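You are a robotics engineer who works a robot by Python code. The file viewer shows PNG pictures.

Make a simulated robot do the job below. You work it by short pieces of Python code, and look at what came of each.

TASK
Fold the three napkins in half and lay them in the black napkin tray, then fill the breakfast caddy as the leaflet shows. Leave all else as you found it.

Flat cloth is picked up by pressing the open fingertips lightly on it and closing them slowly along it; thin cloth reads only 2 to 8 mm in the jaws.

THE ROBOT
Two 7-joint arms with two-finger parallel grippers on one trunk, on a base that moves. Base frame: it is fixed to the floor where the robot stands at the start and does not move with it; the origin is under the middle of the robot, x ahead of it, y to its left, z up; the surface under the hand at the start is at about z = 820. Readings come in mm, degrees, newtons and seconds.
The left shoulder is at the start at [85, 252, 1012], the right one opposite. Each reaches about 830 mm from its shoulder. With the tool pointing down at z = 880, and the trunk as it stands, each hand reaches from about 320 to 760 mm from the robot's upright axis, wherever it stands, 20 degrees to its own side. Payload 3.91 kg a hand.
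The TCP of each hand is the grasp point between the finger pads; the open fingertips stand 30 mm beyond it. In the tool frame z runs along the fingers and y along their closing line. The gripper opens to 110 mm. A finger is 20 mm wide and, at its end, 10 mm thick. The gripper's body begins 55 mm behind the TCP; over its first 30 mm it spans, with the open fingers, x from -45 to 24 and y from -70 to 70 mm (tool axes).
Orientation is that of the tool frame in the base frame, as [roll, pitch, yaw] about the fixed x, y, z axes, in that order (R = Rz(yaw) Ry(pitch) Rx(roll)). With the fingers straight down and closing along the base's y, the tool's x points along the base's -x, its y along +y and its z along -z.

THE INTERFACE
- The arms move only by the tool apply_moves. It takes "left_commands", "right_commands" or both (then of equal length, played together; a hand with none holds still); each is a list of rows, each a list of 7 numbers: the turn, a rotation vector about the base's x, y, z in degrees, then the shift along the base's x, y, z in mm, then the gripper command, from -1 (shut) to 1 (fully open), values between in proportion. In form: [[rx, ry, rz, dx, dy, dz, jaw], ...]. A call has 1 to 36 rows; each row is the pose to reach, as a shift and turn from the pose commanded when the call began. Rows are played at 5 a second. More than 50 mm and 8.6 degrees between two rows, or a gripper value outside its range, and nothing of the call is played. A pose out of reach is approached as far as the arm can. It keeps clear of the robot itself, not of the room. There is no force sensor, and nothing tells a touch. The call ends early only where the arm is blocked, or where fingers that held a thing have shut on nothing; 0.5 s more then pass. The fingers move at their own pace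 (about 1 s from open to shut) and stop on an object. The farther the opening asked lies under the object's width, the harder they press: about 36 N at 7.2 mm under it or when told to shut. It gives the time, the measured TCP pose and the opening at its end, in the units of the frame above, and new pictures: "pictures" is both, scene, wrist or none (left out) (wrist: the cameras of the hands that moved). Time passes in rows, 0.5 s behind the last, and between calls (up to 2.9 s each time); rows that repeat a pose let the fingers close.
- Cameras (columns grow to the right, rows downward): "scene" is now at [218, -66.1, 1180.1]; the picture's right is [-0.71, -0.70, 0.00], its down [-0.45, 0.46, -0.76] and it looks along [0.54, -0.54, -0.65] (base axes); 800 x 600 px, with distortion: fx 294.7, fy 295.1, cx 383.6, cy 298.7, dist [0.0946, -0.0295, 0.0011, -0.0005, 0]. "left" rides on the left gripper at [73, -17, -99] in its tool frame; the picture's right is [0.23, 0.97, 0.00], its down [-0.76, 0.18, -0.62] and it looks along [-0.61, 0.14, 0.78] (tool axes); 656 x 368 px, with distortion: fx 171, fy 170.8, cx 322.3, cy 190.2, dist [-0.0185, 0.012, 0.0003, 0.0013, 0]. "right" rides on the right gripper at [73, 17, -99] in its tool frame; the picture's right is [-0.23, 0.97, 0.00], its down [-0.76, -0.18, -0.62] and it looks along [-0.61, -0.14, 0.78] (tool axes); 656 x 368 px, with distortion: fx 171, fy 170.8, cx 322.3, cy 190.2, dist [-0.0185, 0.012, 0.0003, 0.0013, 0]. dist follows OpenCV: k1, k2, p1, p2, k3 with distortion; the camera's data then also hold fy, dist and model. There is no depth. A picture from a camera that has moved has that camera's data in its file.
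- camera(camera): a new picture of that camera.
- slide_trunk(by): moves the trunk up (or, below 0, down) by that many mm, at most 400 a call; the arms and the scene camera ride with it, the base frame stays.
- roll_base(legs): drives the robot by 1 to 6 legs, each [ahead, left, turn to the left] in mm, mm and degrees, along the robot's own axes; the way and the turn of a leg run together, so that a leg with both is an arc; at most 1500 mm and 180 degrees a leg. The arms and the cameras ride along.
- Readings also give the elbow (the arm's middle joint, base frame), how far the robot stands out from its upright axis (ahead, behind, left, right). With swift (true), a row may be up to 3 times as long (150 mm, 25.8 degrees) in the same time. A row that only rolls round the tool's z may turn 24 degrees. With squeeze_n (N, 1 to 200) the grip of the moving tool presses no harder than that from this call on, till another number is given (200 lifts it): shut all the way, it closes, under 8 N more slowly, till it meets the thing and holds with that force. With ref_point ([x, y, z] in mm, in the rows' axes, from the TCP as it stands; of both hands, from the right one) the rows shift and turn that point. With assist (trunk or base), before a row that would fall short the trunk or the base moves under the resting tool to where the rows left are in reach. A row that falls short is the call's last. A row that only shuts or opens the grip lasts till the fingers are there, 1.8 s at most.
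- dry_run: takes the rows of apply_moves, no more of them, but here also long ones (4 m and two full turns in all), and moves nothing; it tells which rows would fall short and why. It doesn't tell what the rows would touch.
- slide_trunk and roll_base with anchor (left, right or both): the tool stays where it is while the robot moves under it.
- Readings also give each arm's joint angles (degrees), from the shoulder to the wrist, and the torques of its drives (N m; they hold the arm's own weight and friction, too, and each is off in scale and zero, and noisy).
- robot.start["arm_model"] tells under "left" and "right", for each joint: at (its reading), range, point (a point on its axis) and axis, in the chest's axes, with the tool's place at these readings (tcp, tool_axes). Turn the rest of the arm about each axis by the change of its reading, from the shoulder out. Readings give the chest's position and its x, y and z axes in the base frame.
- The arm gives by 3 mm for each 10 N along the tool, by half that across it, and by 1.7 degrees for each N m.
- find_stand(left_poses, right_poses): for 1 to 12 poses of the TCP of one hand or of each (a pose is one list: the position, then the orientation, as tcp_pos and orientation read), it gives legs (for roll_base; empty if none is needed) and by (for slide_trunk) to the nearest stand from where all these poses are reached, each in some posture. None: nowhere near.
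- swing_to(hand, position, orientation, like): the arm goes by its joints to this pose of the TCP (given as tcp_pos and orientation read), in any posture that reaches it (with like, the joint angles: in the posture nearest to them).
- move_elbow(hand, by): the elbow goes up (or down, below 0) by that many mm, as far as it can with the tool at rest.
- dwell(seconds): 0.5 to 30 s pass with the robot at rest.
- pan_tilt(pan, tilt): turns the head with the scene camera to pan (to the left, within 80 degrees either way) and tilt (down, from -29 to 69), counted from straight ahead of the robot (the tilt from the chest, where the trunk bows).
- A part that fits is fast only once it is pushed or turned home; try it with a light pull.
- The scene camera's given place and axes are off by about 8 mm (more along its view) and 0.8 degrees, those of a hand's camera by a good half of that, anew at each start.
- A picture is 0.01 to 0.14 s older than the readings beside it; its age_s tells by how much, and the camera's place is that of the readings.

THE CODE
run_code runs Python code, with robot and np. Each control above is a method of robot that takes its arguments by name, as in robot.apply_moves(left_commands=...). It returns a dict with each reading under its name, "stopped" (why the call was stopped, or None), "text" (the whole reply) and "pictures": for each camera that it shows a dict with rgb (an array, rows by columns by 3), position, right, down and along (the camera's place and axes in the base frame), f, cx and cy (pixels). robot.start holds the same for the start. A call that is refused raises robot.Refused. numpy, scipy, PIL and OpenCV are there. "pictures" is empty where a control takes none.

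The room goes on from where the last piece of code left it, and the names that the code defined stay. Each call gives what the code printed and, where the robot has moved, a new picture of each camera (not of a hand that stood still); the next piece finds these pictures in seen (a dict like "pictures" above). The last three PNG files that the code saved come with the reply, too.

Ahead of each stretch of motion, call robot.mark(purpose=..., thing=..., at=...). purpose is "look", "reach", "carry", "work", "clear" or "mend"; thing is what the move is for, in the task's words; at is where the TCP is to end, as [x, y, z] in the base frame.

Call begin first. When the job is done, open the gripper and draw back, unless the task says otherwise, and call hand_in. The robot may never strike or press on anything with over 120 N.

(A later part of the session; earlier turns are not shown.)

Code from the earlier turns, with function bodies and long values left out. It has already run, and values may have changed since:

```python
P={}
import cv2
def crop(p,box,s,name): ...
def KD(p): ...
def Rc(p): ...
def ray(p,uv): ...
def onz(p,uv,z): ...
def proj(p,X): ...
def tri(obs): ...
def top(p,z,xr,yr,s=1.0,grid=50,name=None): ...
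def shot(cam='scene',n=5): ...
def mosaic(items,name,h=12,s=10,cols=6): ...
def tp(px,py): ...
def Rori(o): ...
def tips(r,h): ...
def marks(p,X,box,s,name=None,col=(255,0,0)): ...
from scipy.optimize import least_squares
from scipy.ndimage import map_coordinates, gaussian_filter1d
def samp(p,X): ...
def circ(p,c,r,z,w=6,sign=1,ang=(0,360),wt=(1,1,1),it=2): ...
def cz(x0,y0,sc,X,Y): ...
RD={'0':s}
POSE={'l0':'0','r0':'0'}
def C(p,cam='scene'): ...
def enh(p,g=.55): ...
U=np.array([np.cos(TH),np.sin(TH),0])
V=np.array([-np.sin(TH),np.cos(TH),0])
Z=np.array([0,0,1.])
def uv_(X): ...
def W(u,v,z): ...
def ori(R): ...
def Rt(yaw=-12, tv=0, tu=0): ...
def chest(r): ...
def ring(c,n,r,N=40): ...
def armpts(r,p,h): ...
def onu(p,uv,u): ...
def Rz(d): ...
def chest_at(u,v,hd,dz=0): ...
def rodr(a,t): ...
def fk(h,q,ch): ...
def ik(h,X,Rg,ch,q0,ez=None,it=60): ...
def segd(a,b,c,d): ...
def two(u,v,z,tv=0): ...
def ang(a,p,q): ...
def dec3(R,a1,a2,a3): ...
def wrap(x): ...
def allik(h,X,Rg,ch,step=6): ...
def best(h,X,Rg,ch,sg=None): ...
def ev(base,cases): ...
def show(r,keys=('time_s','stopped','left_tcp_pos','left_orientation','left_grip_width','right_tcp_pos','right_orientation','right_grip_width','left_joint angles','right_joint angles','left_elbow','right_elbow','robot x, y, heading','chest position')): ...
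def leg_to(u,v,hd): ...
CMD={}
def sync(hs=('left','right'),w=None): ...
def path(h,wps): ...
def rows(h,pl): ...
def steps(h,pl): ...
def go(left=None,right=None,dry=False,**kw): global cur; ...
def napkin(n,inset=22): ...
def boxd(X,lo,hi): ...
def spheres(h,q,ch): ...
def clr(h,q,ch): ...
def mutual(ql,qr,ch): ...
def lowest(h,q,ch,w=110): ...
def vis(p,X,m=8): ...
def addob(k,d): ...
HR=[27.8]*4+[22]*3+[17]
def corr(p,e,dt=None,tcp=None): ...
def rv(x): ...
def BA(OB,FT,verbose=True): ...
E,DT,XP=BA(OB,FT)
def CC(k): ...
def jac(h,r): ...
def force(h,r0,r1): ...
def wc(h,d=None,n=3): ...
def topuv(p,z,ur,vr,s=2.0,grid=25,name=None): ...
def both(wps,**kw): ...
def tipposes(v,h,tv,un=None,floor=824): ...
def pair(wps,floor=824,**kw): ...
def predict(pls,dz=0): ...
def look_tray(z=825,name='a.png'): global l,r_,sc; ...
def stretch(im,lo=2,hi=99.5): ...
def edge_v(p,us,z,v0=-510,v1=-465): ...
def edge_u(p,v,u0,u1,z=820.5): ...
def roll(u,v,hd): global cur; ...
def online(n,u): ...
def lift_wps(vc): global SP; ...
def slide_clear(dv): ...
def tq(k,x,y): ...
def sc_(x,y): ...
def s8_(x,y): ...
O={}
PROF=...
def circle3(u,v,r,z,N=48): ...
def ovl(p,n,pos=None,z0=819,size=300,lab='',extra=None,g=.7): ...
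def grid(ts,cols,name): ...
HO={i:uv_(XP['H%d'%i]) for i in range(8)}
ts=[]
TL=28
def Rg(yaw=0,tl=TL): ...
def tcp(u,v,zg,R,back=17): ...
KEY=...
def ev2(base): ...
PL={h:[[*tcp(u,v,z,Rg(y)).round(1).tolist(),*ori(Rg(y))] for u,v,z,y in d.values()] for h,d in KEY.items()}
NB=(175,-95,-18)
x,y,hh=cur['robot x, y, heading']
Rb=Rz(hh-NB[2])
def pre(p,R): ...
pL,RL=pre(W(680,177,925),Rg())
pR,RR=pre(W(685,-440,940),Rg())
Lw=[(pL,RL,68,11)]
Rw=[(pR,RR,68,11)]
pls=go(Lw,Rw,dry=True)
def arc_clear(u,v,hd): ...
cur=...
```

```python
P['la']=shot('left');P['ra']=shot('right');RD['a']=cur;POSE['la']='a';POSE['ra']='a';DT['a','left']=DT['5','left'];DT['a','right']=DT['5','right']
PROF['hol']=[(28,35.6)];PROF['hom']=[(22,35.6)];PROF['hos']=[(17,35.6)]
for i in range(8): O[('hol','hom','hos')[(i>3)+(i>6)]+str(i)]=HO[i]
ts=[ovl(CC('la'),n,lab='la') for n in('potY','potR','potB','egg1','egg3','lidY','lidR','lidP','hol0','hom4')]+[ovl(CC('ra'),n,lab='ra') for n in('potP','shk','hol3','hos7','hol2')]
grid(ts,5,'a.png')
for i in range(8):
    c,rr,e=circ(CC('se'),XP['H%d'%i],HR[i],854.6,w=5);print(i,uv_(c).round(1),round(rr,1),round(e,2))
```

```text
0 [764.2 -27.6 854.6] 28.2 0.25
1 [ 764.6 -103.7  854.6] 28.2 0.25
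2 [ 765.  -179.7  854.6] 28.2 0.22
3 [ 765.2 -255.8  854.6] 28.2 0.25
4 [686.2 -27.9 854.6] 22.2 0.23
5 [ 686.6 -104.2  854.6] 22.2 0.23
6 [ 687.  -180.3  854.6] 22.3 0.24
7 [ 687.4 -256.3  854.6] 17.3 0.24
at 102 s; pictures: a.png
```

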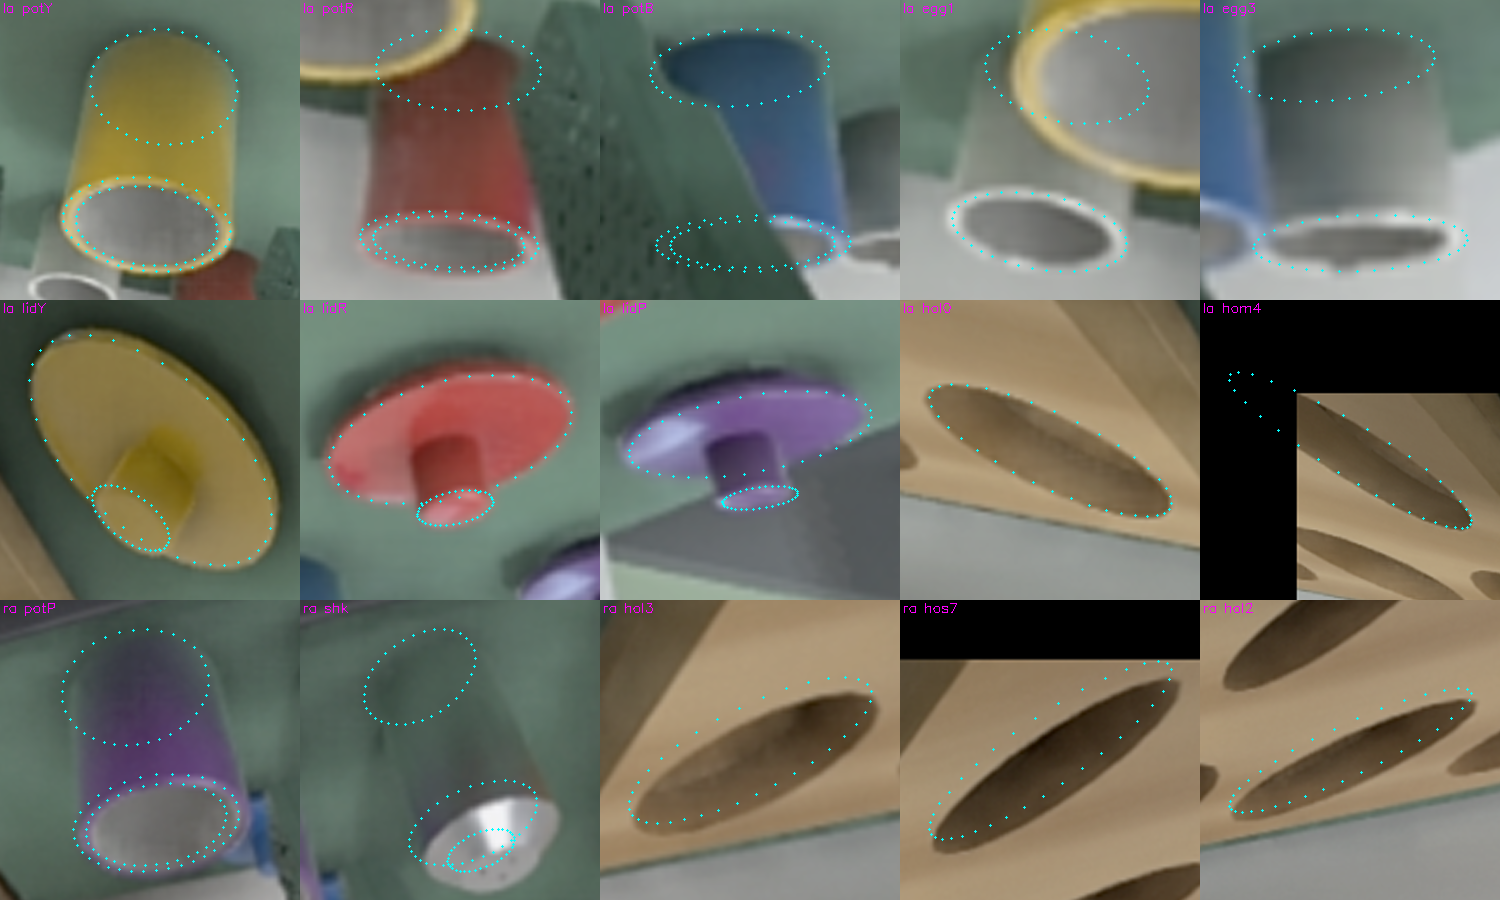

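```python
OFF={'left':W(.2,.3,-2.3),'right':W(-.3,1.5,-2.3)}
def told(h,u,v,zg,R,back=17): return tcp(u,v,zg,R,back)-OFF[h]
def edges(p,c,r,w=4,ang=(0,360),sign=1,wt=(1,1,1),st=5):
    """edge pixels of a level circle (u,v,z); angle 0 is toward the wall, 90 to the left"""
    rs=np.arange(r-w,r+w+.01,.15);o=[];Hh,Ww=p['rgb'].shape[:2]
    for a in np.radians(np.arange(ang[0],ang[1],st)):
        X=W(*c)+rs[:,None]*(np.cos(a)*U+np.sin(a)*V);q=proj(p,X)
        if q.min()<2 or q[:,0].max()>Ww-3 or q[:,1].max()>Hh-3: continue
        px=np.linalg.norm(q[-1]-q[0])/len(rs)
        g=gaussian_filter1d(samp(p,X),max(1,.6/px),axis=0,order=1,mode='nearest')
        g=np.linalg.norm(g,axis=1) if sign==0 else sign*g@np.array(wt,float)
        i=g.argmax()
        if 1<i<len(rs)-2 and g[i]/px>6: o.append(q[i])
    return np.array(o).reshape(-1,2)
def shifted(p,d,rot=None):
    q=dict(p);q['position']=p['position']+W(*d)
    if rot is not None: q['right'],q['down'],q['along']=Rc(p)@rv(rot).T
    return q
def fit_shift(p,cs,name=None,rot_sig=.15):
    """cs: list of (centre uvz, radius, ang, kwargs). Gives the camera's further shift (uvz)."""
    x=np.zeros(6)
    for w in(5,2.5):
        q=shifted(p,x[:3],x[3:]);Es=[edges(q,c,r,w,ang,**kw) for c,r,ang,kw in cs]
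        def f(x):
            q=shifted(p,x[:3],x[3:]);res=[]
            for (c,r,_,_),e in zip(cs,Es):
                if len(e): res+=list((np.linalg.norm(uv_(onz(q,e,c[2]))[:,:2]-c[:2],axis=1)-r)/.4)
            return np.r_[res,x[:3]/3,x[3:]/rot_sig*2]
        o=least_squares(f,x,loss='cauchy');x=o.x
    print('shift',x[:3].round(1),'rot',x[3:].round(2),'n',[len(e) for e in Es],'med',round(np.median(np.abs(o.fun))*.4,2))
    return x[:3],shifted(p,x[:3],x[3:])
def view(p,X,name,box=None,sc=4,g=.8):
    box=box or (170,20,480,230)
    marks(enh(p,g),X,box,sc,name,col=(0,255,255))
R=Rg();g_=told('left',*O['potY'][:2],865,R)
robot.mark(purpose='reach',thing='yellow pot',at=g_.round().tolist())
go(left=[(g_-R[:,2]*32,R,68,2),(g_,R,68,3)])
go(left=[(None,None,0,1)],squeeze_n=25)
l=wc('left');view(l,np.vstack([circle3(*O['potY'][:2],26.7,z) for z in(819,878)]),'a.png')
```

```text
left uvz [714.8 176.9 882.4] err [ 0.  -0.3  0.1] rot err [0.  0.2 0.2] w 68.9 q [120.7, 65.9, -113.5, 119.8, -126.0, 61.3, -107.4] elb [ 460.  418. 1147.] tq [11.17, -1.59, 8.44, 0.97, -0.46, 0.03, 0.11]
left uvz [714.8 176.8 882.4] err [-0.1 -0.4  0.1] rot err [0.  0.1 0.2] w 53.8 q [120.6, 65.9, -113.5, 119.9, -126.0, 61.3, -107.3] elb [ 460.  418. 1147.] tq [10.99, -0.76, 7.87, 0.75, -0.25, -0.33, 0.0]
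at 104 s; pictures: scene, left, a.png
```

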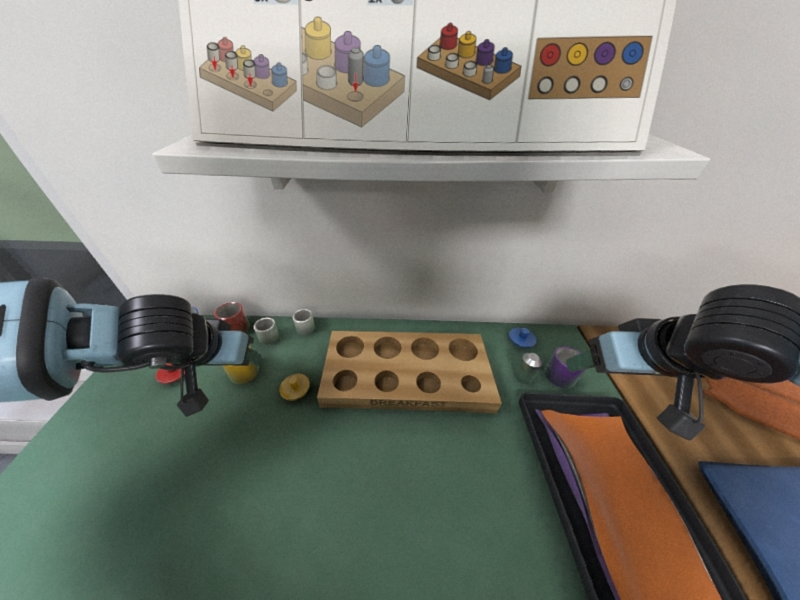

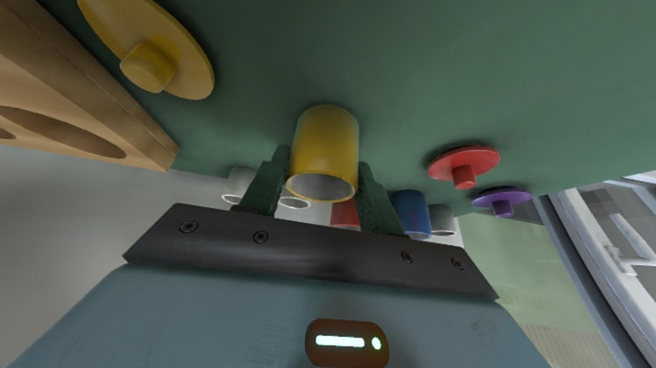

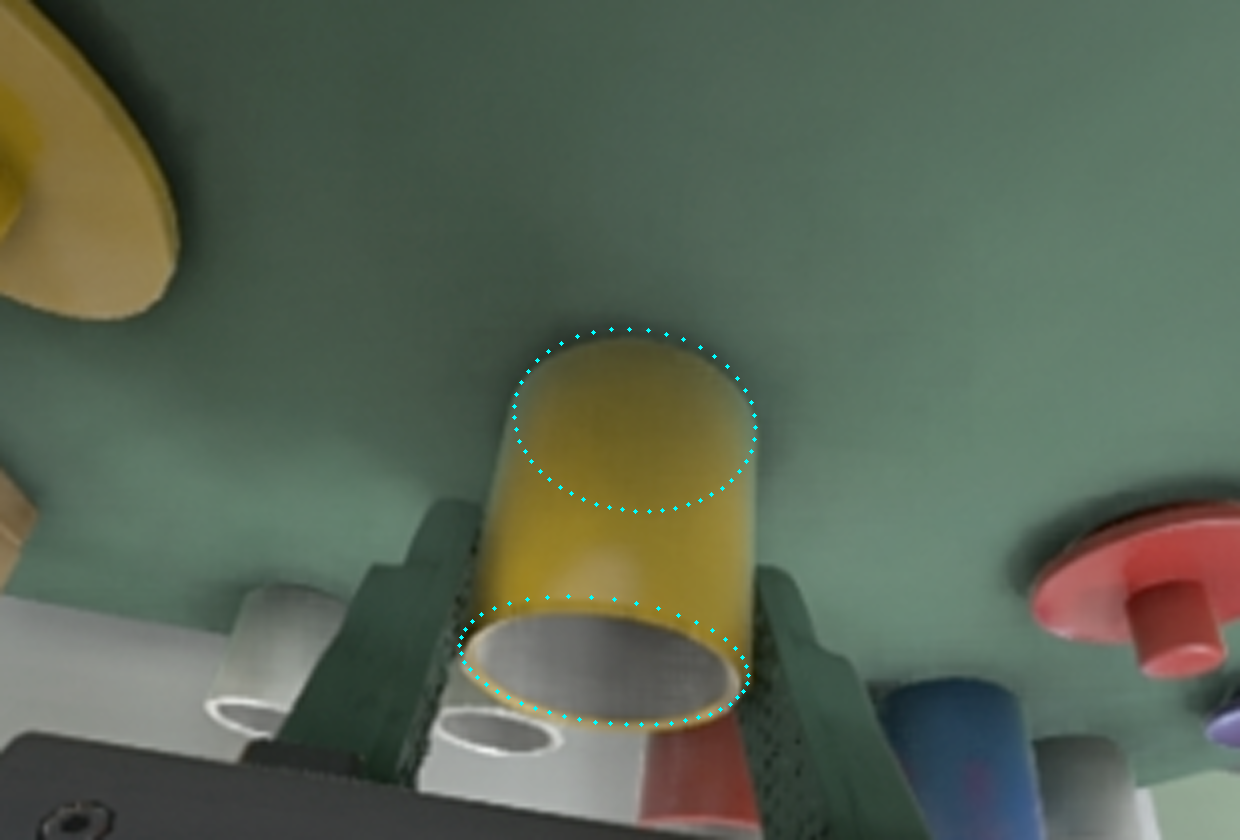

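```python
HELD={}
def hold(h,n,z0=819):
    """remember the part's foot centre in the tool frame"""
    R=Rori(cur[h+'_orientation']);HELD[h]=(n,R.T@(W(*O[n][:2],z0)-np.array(cur[h+'_tcp_pos'])-OFF[h]))
def at_(h,u,v,z,R): return W(u,v,z)-R@HELD[h][1]-OFF[h]
def foot(h,off=None): return uv_(np.array(cur[h+'_tcp_pos'])+(OFF[h] if off is None else off)+Rori(cur[h+'_orientation'])@HELD[h][1])
def wcam(h,n=4): return corr(shot(h,n),E[h],np.r_[OFF[h],DT['5',h][3:]],np.array(cur[h+'_tcp_pos']))
ZT=854.6;HR=[28.1]*4+[22.2]*3+[17.2]
def holes(idx): return [(np.r_[HO[i][:2],ZT],HR[i],a,{}) for i,a in idx]
hold('left','potY');print(HELD)
R=Rg()
wps=[(at_('left',722,172,852,R),R,0,3),(at_('left',730,90,872,R),R,0,3),(at_('left',760,-70,872,R),R,0,5),(at_('left',*HO[1][:2],862,R),R,0,3)]
robot.mark(purpose='carry',thing='yellow pot',at=at_('left',*HO[1][:2],834.5,R).round().tolist())
go(left=wps);print(clr('left',cur['left_joint angles'],chest(cur)))
l=wcam('left')
d,l2=fit_shift(l,holes([(1,(110,250)),(0,(0,360)),(2,(0,360)),(4,(0,360)),(5,(0,360)),(6,(0,360))]))
f=foot('left');print('foot',f.round(1),'seen',(f+d).round(1),'hole',HO[1])
view(l2,np.vstack([circle3(*HO[i][:2],HR[i],ZT) for i in(0,1,2,5)]+[circle3(*(f+d)[:2],27,(f+d)[2]+z) for z in(1.5,60)]),'a.png')
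```

```text
{'left': ('potY', array([21.47830061,  0.41294091, 57.7638019 ]))}
left uvz [ 755.9 -104.6  925.8] err [-0.3 -0.1  0.4] rot err [0.1 0.1 0.1] w 53.5 q [120.0, 18.6, -104.3, 95.3, -115.9, 74.9, -90.4] elb [ 597.  187. 1163.] tq [17.28, -0.15, 8.69, -0.37, -0.59, -0.09, 0.05]
{'shelf': 24, 'brL': 91, 'brR': 188, 'wall': 108}
shift [-1.5 -1.3 -0.9] rot [-0.01 -0.09  0.14] n [28, 72, 72, 55, 39, 15] med 0.23
foot [ 764.1 -103.8  862.4] seen [ 762.7 -105.1  861.5] hole [ 764.49791388 -103.83887992  854.63755996]
at 107 s; pictures: scene, left, a.png
```

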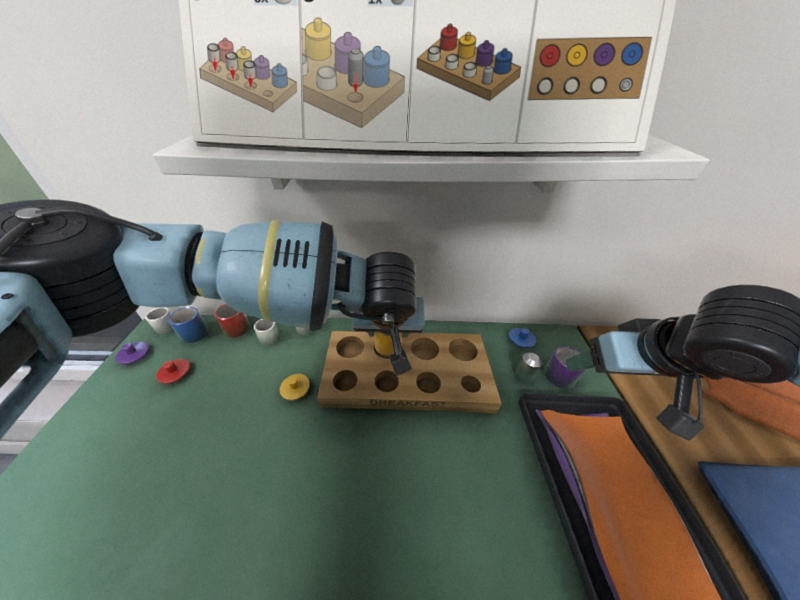

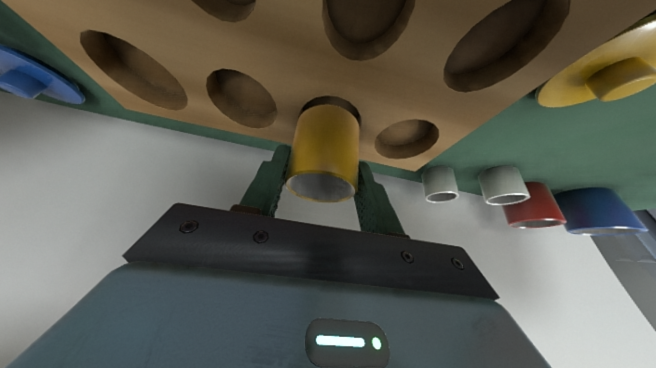

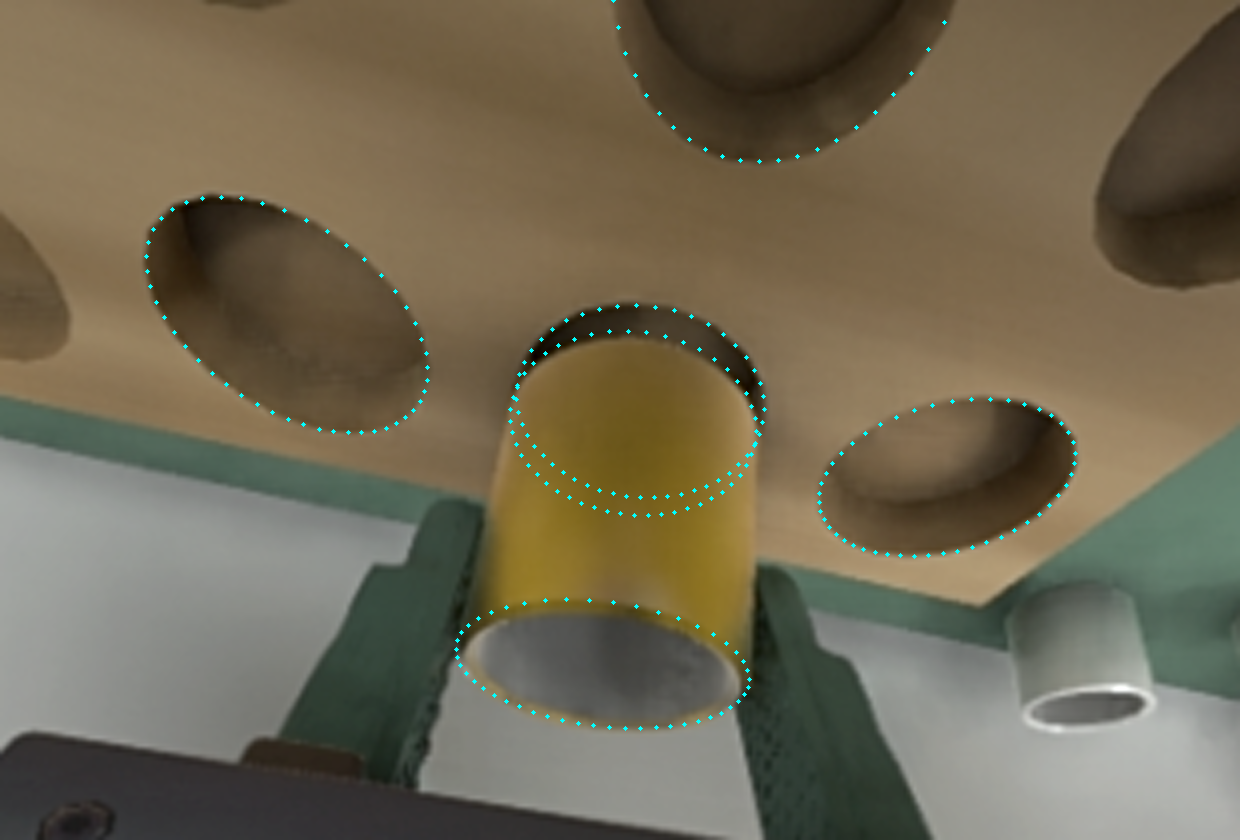

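```python
def seen_foot(h,p,p2):
    f=W(*foot(h));return uv_(p2['position']+Rc(p2).T@Rc(p)@(f-p['position']))
def insert(h,sf,tgt,zf,n=5,press=1.5):
    p=np.array(cur[h+'_tcp_pos']);dl=W(tgt[0]-sf[0],tgt[1]-sf[1],0);r0=cur
    go(**{h:[(p+dl-2*Z,None,None,2),(p+dl+(zf-press-sf[2])*Z,None,None,n)]})
    z=sf[2]+cur[h+'_tcp_pos'][2]-p[2];print('foot z',round(z,1),'force',force(h,r0,cur));return z
sf=seen_foot('left',l,l2);print(sf.round(1))
insert('left',sf,HO[1],834.5)
l=wcam('left');d,l2=fit_shift(l,holes([(0,(0,360)),(2,(0,360)),(5,(0,360))]));sf=seen_foot('left',l,l2);print(sf.round(1))
view(l2,np.vstack([circle3(*HO[i][:2],HR[i],ZT) for i in(0,1,2,5)]+[circle3(*sf[:2],27,sf[2]+60)]),'a.png')
```

```text
[ 762.8 -104.8  861.7]
left uvz [ 757.7 -103.5  898.8] err [0.1 0.1 1.7] rot err [0.1 0.1 0.1] w 53.5 q [117.4, 18.2, -105.7, 94.0, -118.6, 73.0, -89.6] elb [ 598.  186. 1147.] tq [15.82, -0.85, 7.66, 0.17, -0.23, -0.02, 0.13]
foot z 834.7 force [1.2 0.4 2.5]
shift [-1.5 -1.3 -1.2] rot [ 0.02 -0.19  0.13] n [72, 72, 45] med 0.22
[ 764.8 -103.7  834.6]
at 109 s; pictures: scene, left, a.png
```

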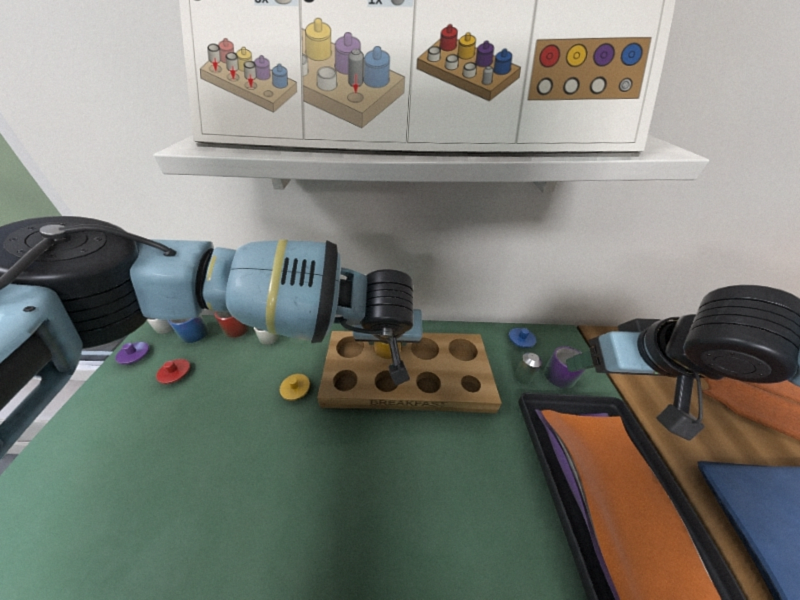

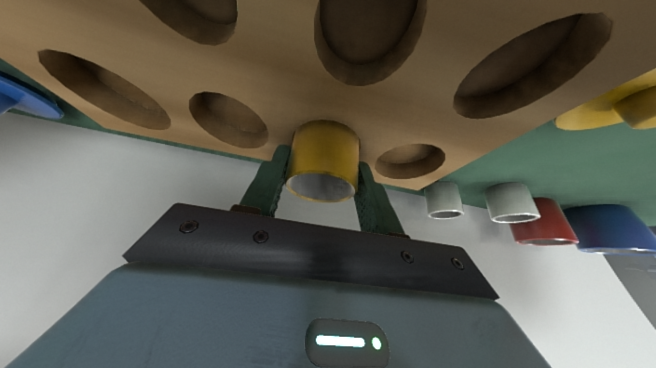

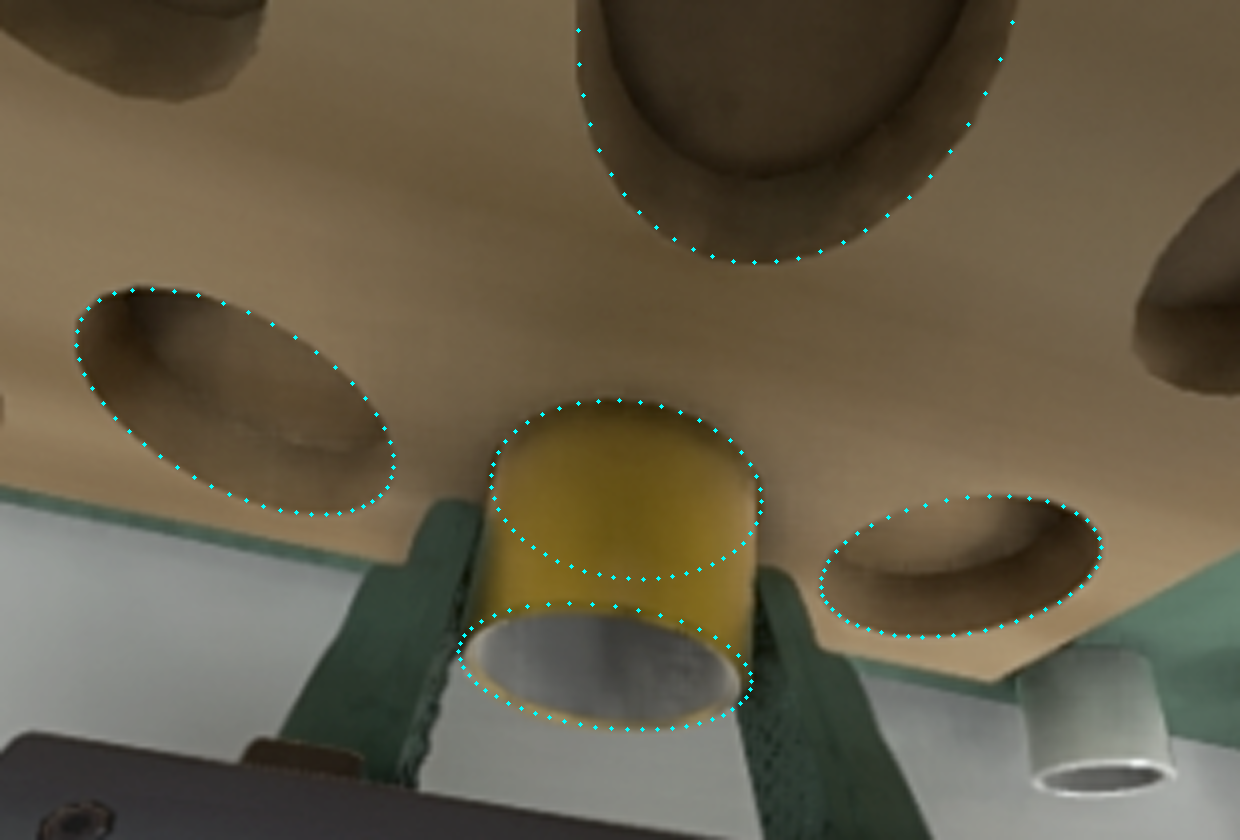

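```python
def predict1(h,wps):
    pl=path(h,wps);ch=chest(cur);q=np.array(cur[h+'_joint angles']);out=[];oh='right' if h=='left' else 'left';mu=999
    for p,R,w in pl:
        S=allik(h,p,R,ch,step=3)
        if not S: out.append(None);continue
        q=min(S,key=lambda x:np.sum((x[0]-q)**2))[0];out.append(min(clr(h,q,ch).values()))
        mu=min(mu,mutual(q,cur['right_joint angles'],ch) if h=='left' else mutual(cur['left_joint angles'],q,ch))
    print(out,'mutual',mu,steps(h,pl));return min(x if x is not None else -99 for x in out)
def release(h,w,back=45):
    p,R,_=CMD[h];p=np.array(cur[h+'_tcp_pos'])
    return [(p,R,w,2),(p-R[:,2]*back,R,w,3)]
R=Rg();g_=told('left',*O['potR'][:2],866,R)
robot.mark(purpose='clear',thing='yellow pot',at=(CMD['left'][0]-R[:,2]*45).round().tolist())
go(left=[(np.array(cur['left_tcp_pos']),None,64,1)])
wps=release('left',64)[1:]+[(W(770,120,932),R,66,6),(g_-R[:,2]*36,R,66,4)]
if predict1('left',wps)>15:
    robot.mark(purpose='reach',thing='red pot',at=g_.round().tolist())
    go(left=wps)
    l=wcam('left');grid([ovl(l,n) for n in('potR','potB','egg1','egg2','lidR')],5,'a.png')
```

```text
left uvz [ 757.5 -103.5  898.5] err [-0.2  0.1 -0.3] rot err [0.1 0.1 0.1] w 63.6 q [117.4, 18.2, -105.7, 94.1, -118.6, 73.0, -89.5] elb [ 598.  186. 1147.] tq [17.53, 0.3, 8.29, 0.34, -0.37, 0.03, 0.01]
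[33, 24, 20, 20, 22, 27, 37, 63, 73, 81, 76, 65, 52] mutual 186 (np.float64(49.7), np.float64(0.0))
left uvz [811.8 239.6 915.6] err [0.1 0.2 0.5] rot err [-0.2  0.1  0.1] w 66.6 q [122.2, 62.7, -109.9, 96.5, -109.7, 55.3, -131.3] elb [ 474.  406. 1159.] tq [13.89, -2.17, 8.35, -0.05, -0.3, -0.19, 0.09]
at 113 s; pictures: scene, left, a.png
```

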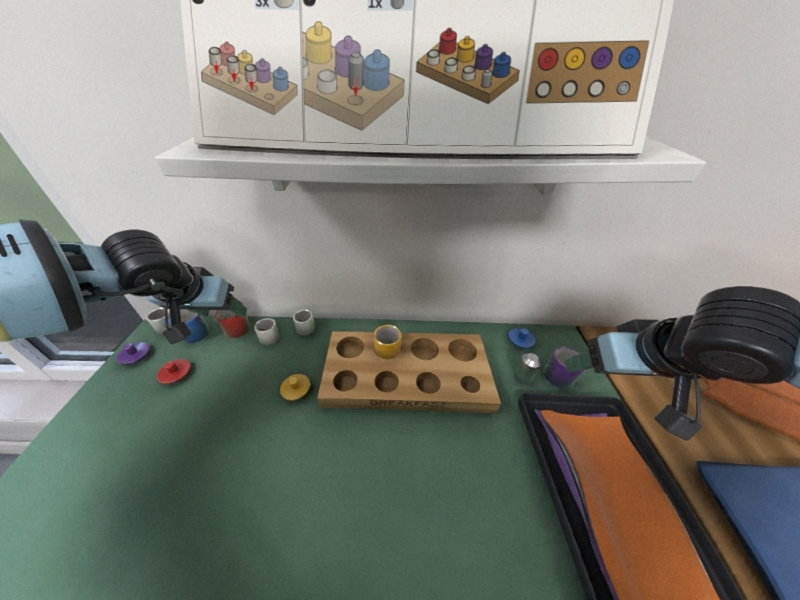

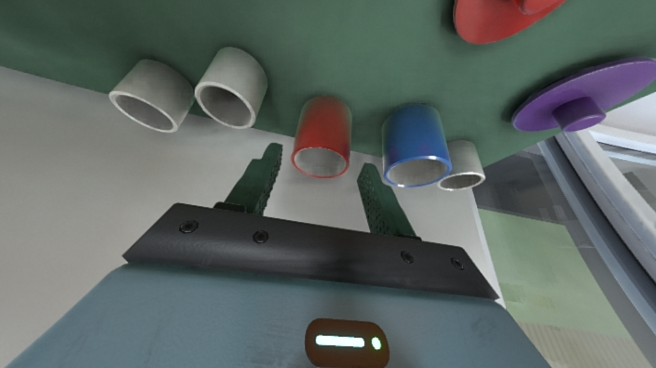

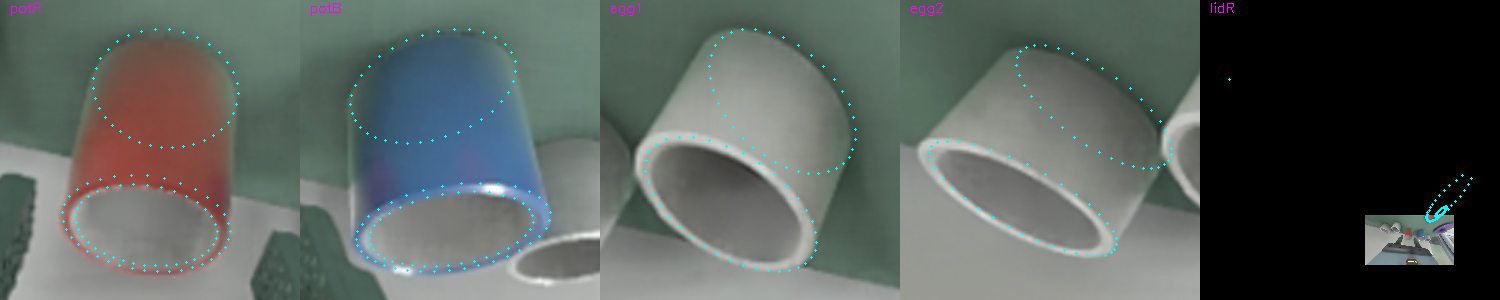

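```python
def fit_circle(p,c,r,w=2.5,ang=(0,360),sign=0,wt=(1,1,1),free_r=True):
    c=np.array(c,float)
    for k in range(2):
        e=edges(p,c,r,w,ang,sign,wt);X=uv_(onz(p,e,c[2]))[:,:2];r0=r
        o=least_squares(lambda x:np.r_[np.linalg.norm(X-x[:2],axis=1)-x[2],(x[2]-r0)*(.3 if free_r else 30)],[c[0],c[1],r],loss='cauchy',f_scale=.4)
        c[:2]=o.x[:2];r=o.x[2]
    return c.round(1),round(r,1),len(e),round(np.median(np.abs(o.fun)),2)
WT={'Y':(.5,.5,-1),'R':(1,-.5,-.5),'B':(-1,-.2,1.2),'P':(.4,-1,.6)}
for k in('la',): print('Y',fit_circle(CC(k),[*O['potY'][:2],879],23.3,sign=1,wt=WT['Y']))
print('R',fit_circle(l,[*O['potR'][:2],879],23.3,sign=1,wt=WT['R']),'B',fit_circle(l,[*O['potB'][:2],879],23.3,sign=1,wt=WT['B']))
for n in('egg1','egg2'): print(n,fit_circle(l,[*O[n][:2],863],17.5,sign=1))
go(left=[(g_,R,66,3)]);go(left=[(None,None,0,1)],squeeze_n=25)
l=wcam('left');print('R',fit_circle(l,[*O['potR'][:2],879],23.3,sign=1,wt=WT['R']))
view(l,np.vstack([circle3(*O['potR'][:2],27,z) for z in(820.5,879)]),'a.png')
```

```text
Y (array([721.2, 177.2, 879. ]), np.float64(23.1), 72, np.float64(0.15))
R (array([836.9, 239.2, 879. ]), np.float64(23.1), 72, np.float64(0.19)) B (array([820.4, 324. , 879. ]), np.float64(23.1), 69, np.float64(0.24))
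egg1 (array([813.3, 159.3, 863. ]), np.float64(17.9), 72, np.float64(0.08))
egg2 (array([842.9,  85.2, 863. ]), np.float64(17.8), 72, np.float64(0.14))
left uvz [829.3 239.7 882.8] err [ 0.6  0.2 -0.5] rot err [-0.2  0.1  0.1] w 66.6 q [117.9, 59.2, -110.1, 90.5, -110.3, 51.0, -131.9] elb [ 490.  394. 1146.] tq [14.31, -0.72, 8.61, 0.16, -0.26, -0.38, 0.13]
left uvz [829.1 239.1 883.2] err [ 0.5 -0.4 -0.1] rot err [0.4 0.  0.1] w 52.9 q [118.0, 59.0, -110.2, 90.7, -110.8, 51.4, -131.6] elb [ 491.  393. 1146.] tq [14.18, -0.13, 8.2, -0.44, -0.12, -0.26, -0.02]
R (array([838.5, 239.7, 879. ]), np.float64(23.1), 63, np.float64(0.26))
at 115 s; pictures: scene, left, a.png
```

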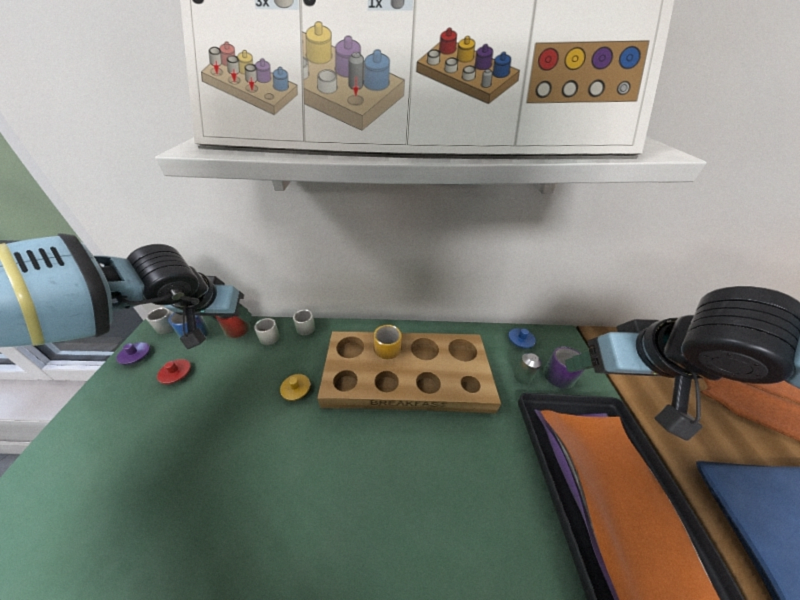

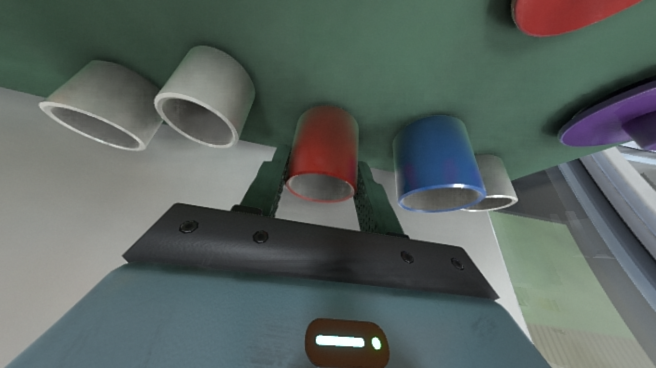

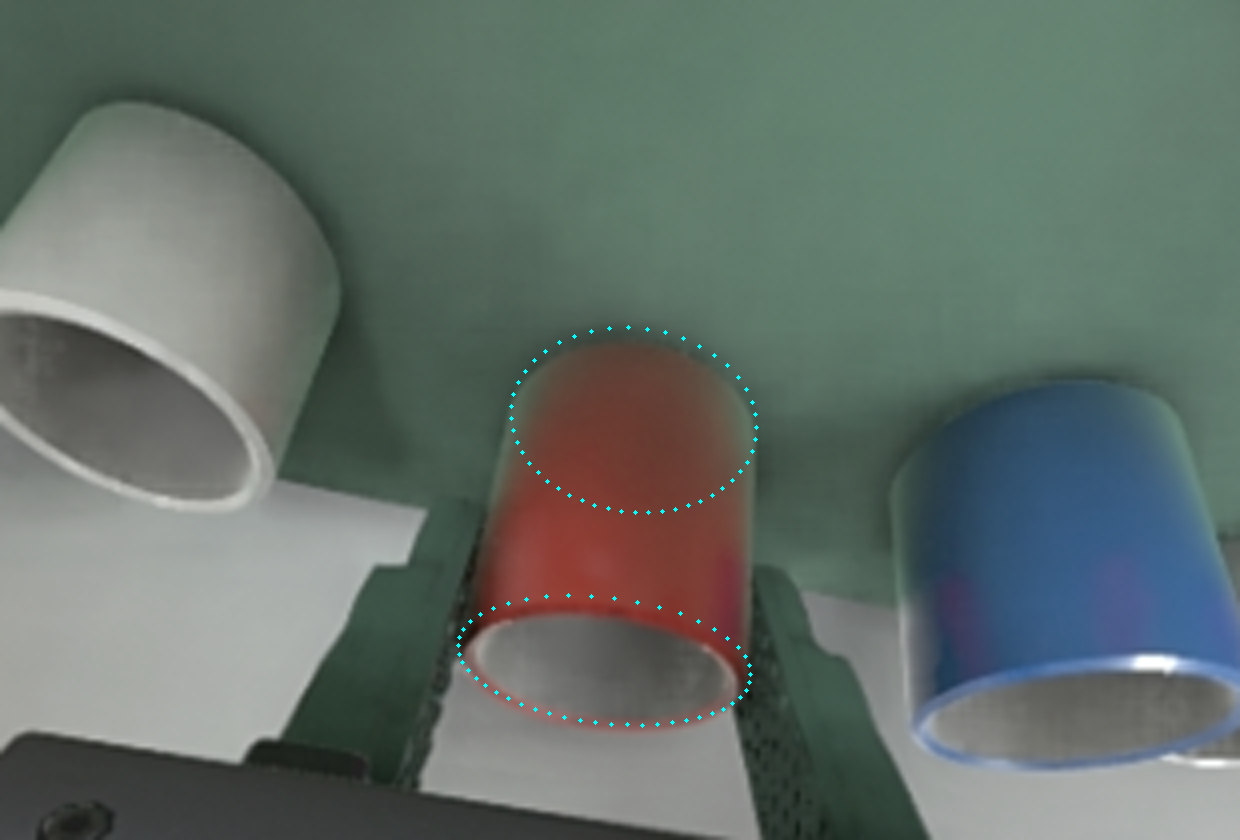

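```python
POT_L=HELD['left'][1].copy();HELD['left']=('potR',POT_L+Rg().T@W(.4,0,0));print(foot('left'))
PO={'left':np.array([-1.3,-1.0,-.8]),'right':np.zeros(3)}
def hov(h,i,z,R): return at_(h,HO[i][0]-PO[h][0],HO[i][1]-PO[h][1],z-PO[h][2],R)
R=Rg()
wps=[(at_('left',832,240,845,R),R,0,2),(at_('left',785,205,872,R),R,0,3),(at_('left',764,50,874,R),R,0,4),(hov('left',0,861,R),R,0,4)]
def check(h,idx,i,r=27,H=60):
    global l,l2,sf
    l=wcam(h);d,l2=fit_shift(l,holes(idx));sf=seen_foot(h,l,l2);print('seen foot',sf.round(1),'off hole',(sf-HO[i])[:2].round(1))
    view(l2,np.vstack([circle3(*HO[j][:2],HR[j],ZT) for j in range(8)]+[circle3(*sf[:2],r,sf[2]+z) for z in(2,H)]),'a.png')
if predict1('left',wps)>15:
    robot.mark(purpose='carry',thing='red pot',at=hov('left',0,834.5,R).round().tolist())
    go(left=wps);check('left',[(0,(110,250)),(2,(0,360)),(4,(0,360)),(5,(0,360))],0)
```

```text
[837.75209574 240.20843411 819.80309772]
[37, 41, 53, 73, 88, 83, 69, 55, 33, 22, 19, 18, 18] mutual 264 (np.float64(46.5), np.float64(0.0))
left uvz [756.9 -27.9 925.7] err [ 0.3 -0.3  0.5] rot err [0.  0.  0.3] w 52.9 q [121.7, 31.2, -106.1, 104.5, -117.4, 72.6, -92.9] elb [ 581.  259. 1167.] tq [16.36, -0.39, 8.95, -0.12, -0.49, -0.13, 0.07]
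shift [-1.4 -2.3  0. ] rot [ 0.34 -0.04  0.34] n [28, 72, 37, 13] med 0.2
seen foot [764.1 -28.1 862.4] off hole [ 0.  -0.2]
at 118 s; pictures: scene, left, a.png
```

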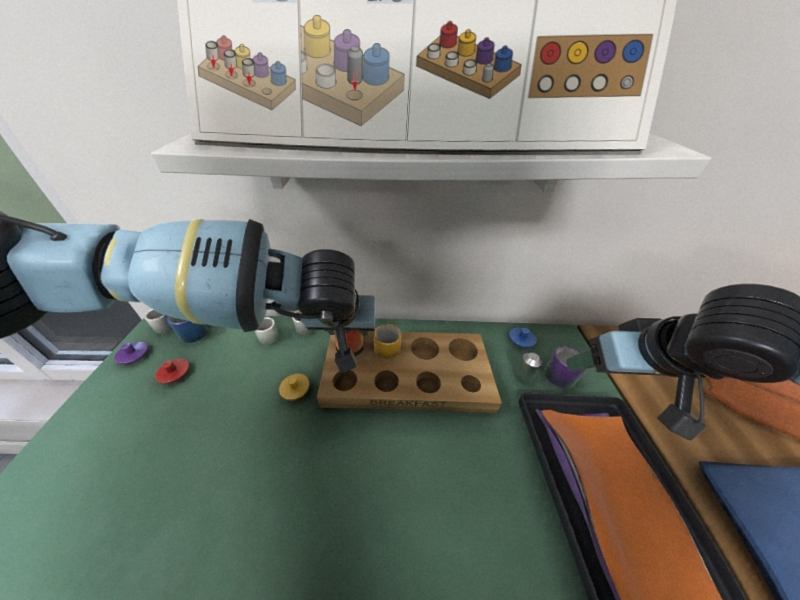

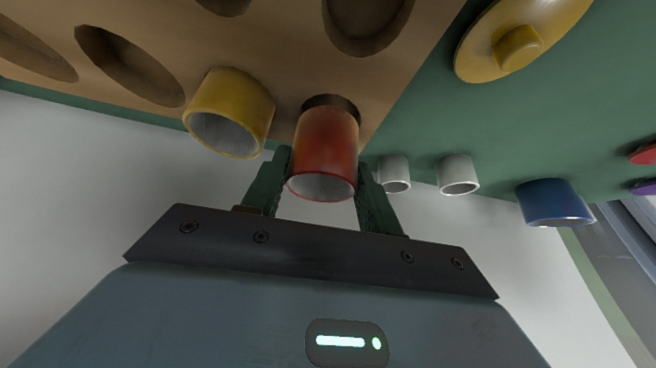

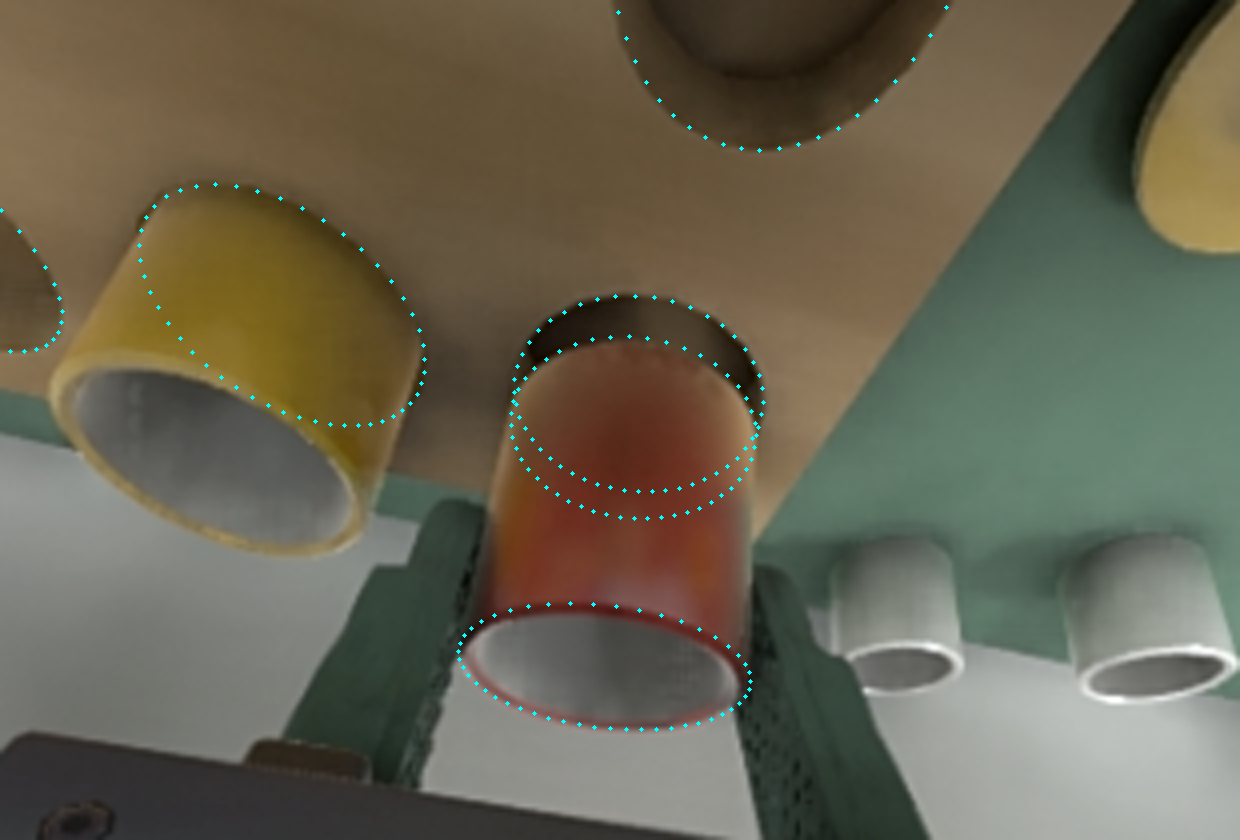

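```python
z=insert('left',sf,HO[0],834.5,n=4)
ch=chest(cur)
for yaw,tl in((0,28),(-20,28),(-35,28),(-45,28)):
    R=Rg(yaw,tl);p=W(*HO[3][:2],868)-R@POT_L
    S=[x for x in allik('left',p,R,ch) if x[0][5]>0];S.sort(key=lambda x:x[2][2])
    print(yaw,[(int(x[2][2]),int(x[1]),clr('left',x[0],ch)['shelf']) for x in S[::2]])
```

```text
left uvz [756.9 -27.3 899.1] err [0.  0.4 2.8] rot err [-0.  -0.1  0.2] w 52.9 q [118.9, 30.7, -107.4, 103.4, -120.5, 70.9, -91.8] elb [ 581.  256. 1152.] tq [13.49, -0.77, 7.3, 0.27, -0.19, -0.31, -0.02]
foot z 835.8 force [-0.   0.9  5.5]
0 [(1005, 0, 76), (1027, 11, 76), (1052, 14, 76), (1081, 15, 65), (1112, 16, 51), (1143, 15, 35), (1172, 13, 19), (1200, 11, 7), (1224, 7, 1), (1243, 3, 1)]
-20 [(982, 2, 76), (1004, 12, 76), (1030, 18, 76), (1061, 21, 73), (1094, 22, 57), (1129, 22, 41), (1163, 20, 21), (1195, 18, 3), (1223, 15, -5), (1247, 10, -9), (1266, 5, -5)]
-35 [(968, 4, 76), (988, 13, 76), (1013, 20, 76), (1042, 23, 76), (1075, 25, 65), (1110, 25, 49), (1145, 25, 30), (1180, 23, 6), (1211, 20, -5), (1239, 16, -15), (1261, 8, -16), (1277, 0, -12)]
-45 [(968, 2, 76), (987, 8, 76), (1012, 14, 76), (1041, 19, 76), (1074, 23, 65), (1109, 27, 49), (1144, 26, 30), (1178, 25, 5), (1210, 22, -8), (1238, 17, -18), (1260, 8, -22)]
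at 120 s; pictures: scene, left
```

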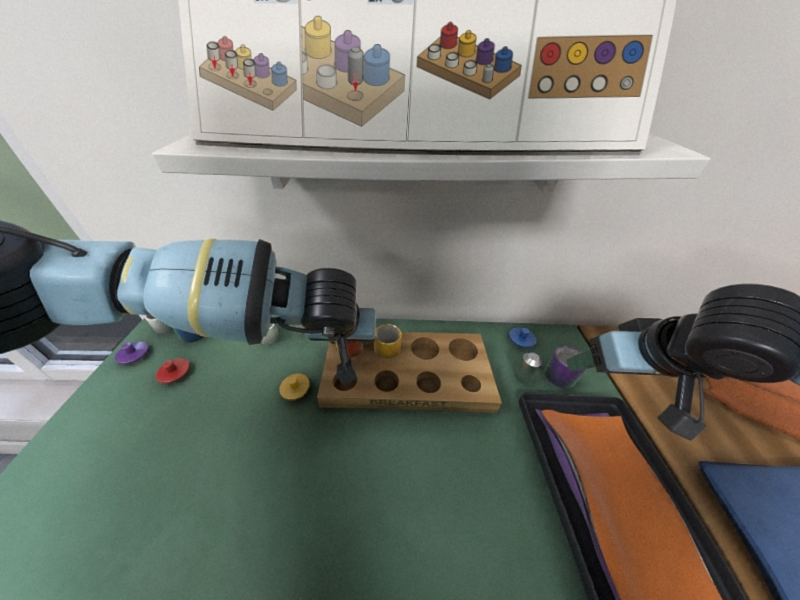

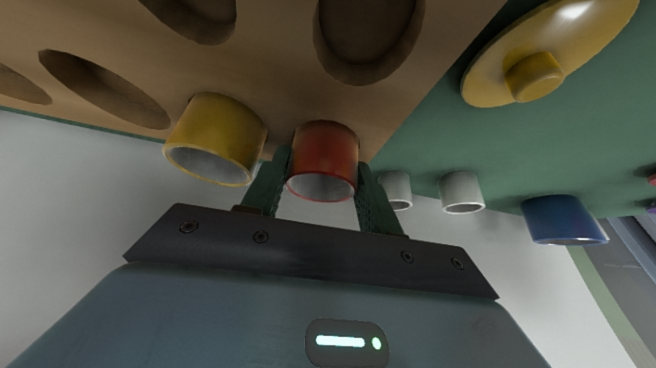

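```python
O['potB'][:2]=(821,324.7)
R=Rg();g_=told('left',*O['potB'][:2],865.5,R)
robot.mark(purpose='clear',thing='red pot',at=(CMD['left'][0]-R[:,2]*45).round().tolist())
go(left=[(np.array(cur['left_tcp_pos']),None,62,1)])
wps=release('left',62)[1:]+[(W(765,200,930),R,65,6),(g_-R[:,2]*36,R,65,4)]
if predict1('left',wps)>15:
    robot.mark(purpose='reach',thing='blue pot',at=g_.round().tolist())
    go(left=wps)
    cur=robot.move_elbow(hand='left',by=-55);print(cur['left_joint angles'],uv_(cur['left_elbow']),uv_(cur['left_tcp_pos']))
    l=wcam('left');grid([ovl(l,n) for n in('potB','egg3','egg1')],3,'a.png')
    print('B',fit_circle(l,[*O['potB'][:2],879],23.3,sign=1,wt=WT['B']),'egg3',fit_circle(l,[*O['egg3'][:2],863],17.8,sign=1))
```

```text
left uvz [756.9 -27.4 898.9] err [ 0.  -0.1 -0.2] rot err [-0.  -0.1  0.2] w 61.9 q [119.0, 30.7, -107.4, 103.6, -120.5, 70.9, -91.7] elb [ 582.  257. 1152.] tq [16.72, -0.24, 8.21, 0.24, -0.33, 0.0, 0.07]
[38, 29, 25, 28, 33, 53, 71, 81, 99, 93, 85, 77, 68] mutual 260 (np.float64(50.4), np.float64(0.0))
Traceback (most recent call last):
  File "code72", line 8, in <module>
    go(left=wps)
    ~~^^^^^^^^^^
  File "code23", line 32, in go
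    r=robot.apply_moves(**a,**kw);cur=r
Refused: row 7 steps farther than a row can; nothing moved
at 121 s; pictures: scene, left
```

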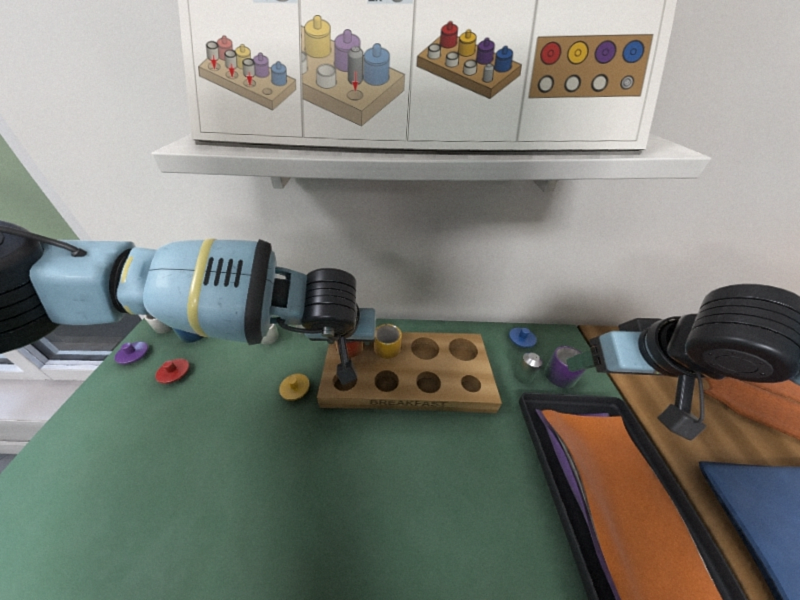

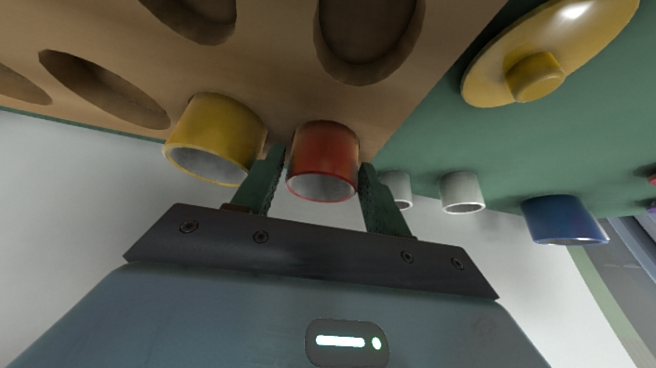

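```python
wps=release('left',62)[1:]+[(W(765,200,930),R,65,7),(g_-R[:,2]*36,R,65,4)]
go(left=wps)
cur=robot.move_elbow(hand='left',by=-55);print(cur['left_joint angles'],uv_(cur['left_elbow']),uv_(cur['left_tcp_pos']))
l=wcam('left');grid([ovl(l,n) for n in('potB','egg3','egg1')],3,'a.png')
print('B',fit_circle(l,[*O['potB'][:2],879],23.3,sign=1,wt=WT['B']),'egg3',fit_circle(l,[*O['egg3'][:2],863],17.8,sign=1))
```

```text
left uvz [795.8 324.8 914.6] err [-0.2  0.4  0. ] rot err [-0.2  0.   0.1] w 64.7 q [122.2, 72.4, -109.4, 94.1, -104.9, 52.5, -145.0] elb [ 428.  438. 1153.] tq [12.04, -2.45, 8.94, -0.27, -0.27, -0.27, 0.07]
[91.8, 72.5, -70.8, 94.4, -111.6, 62.2, -148.5] [ 420.80463015  439.08526876 1104.        ] [795.41507833 324.97763487 914.5       ]
B (array([821.7, 324.3, 879. ]), np.float64(23.3), 72, np.float64(0.14)) egg3 (array([841.5, 396.9, 863. ]), np.float64(17.5), 44, np.float64(0.19))
at 126 s; pictures: scene, left, a.png
```

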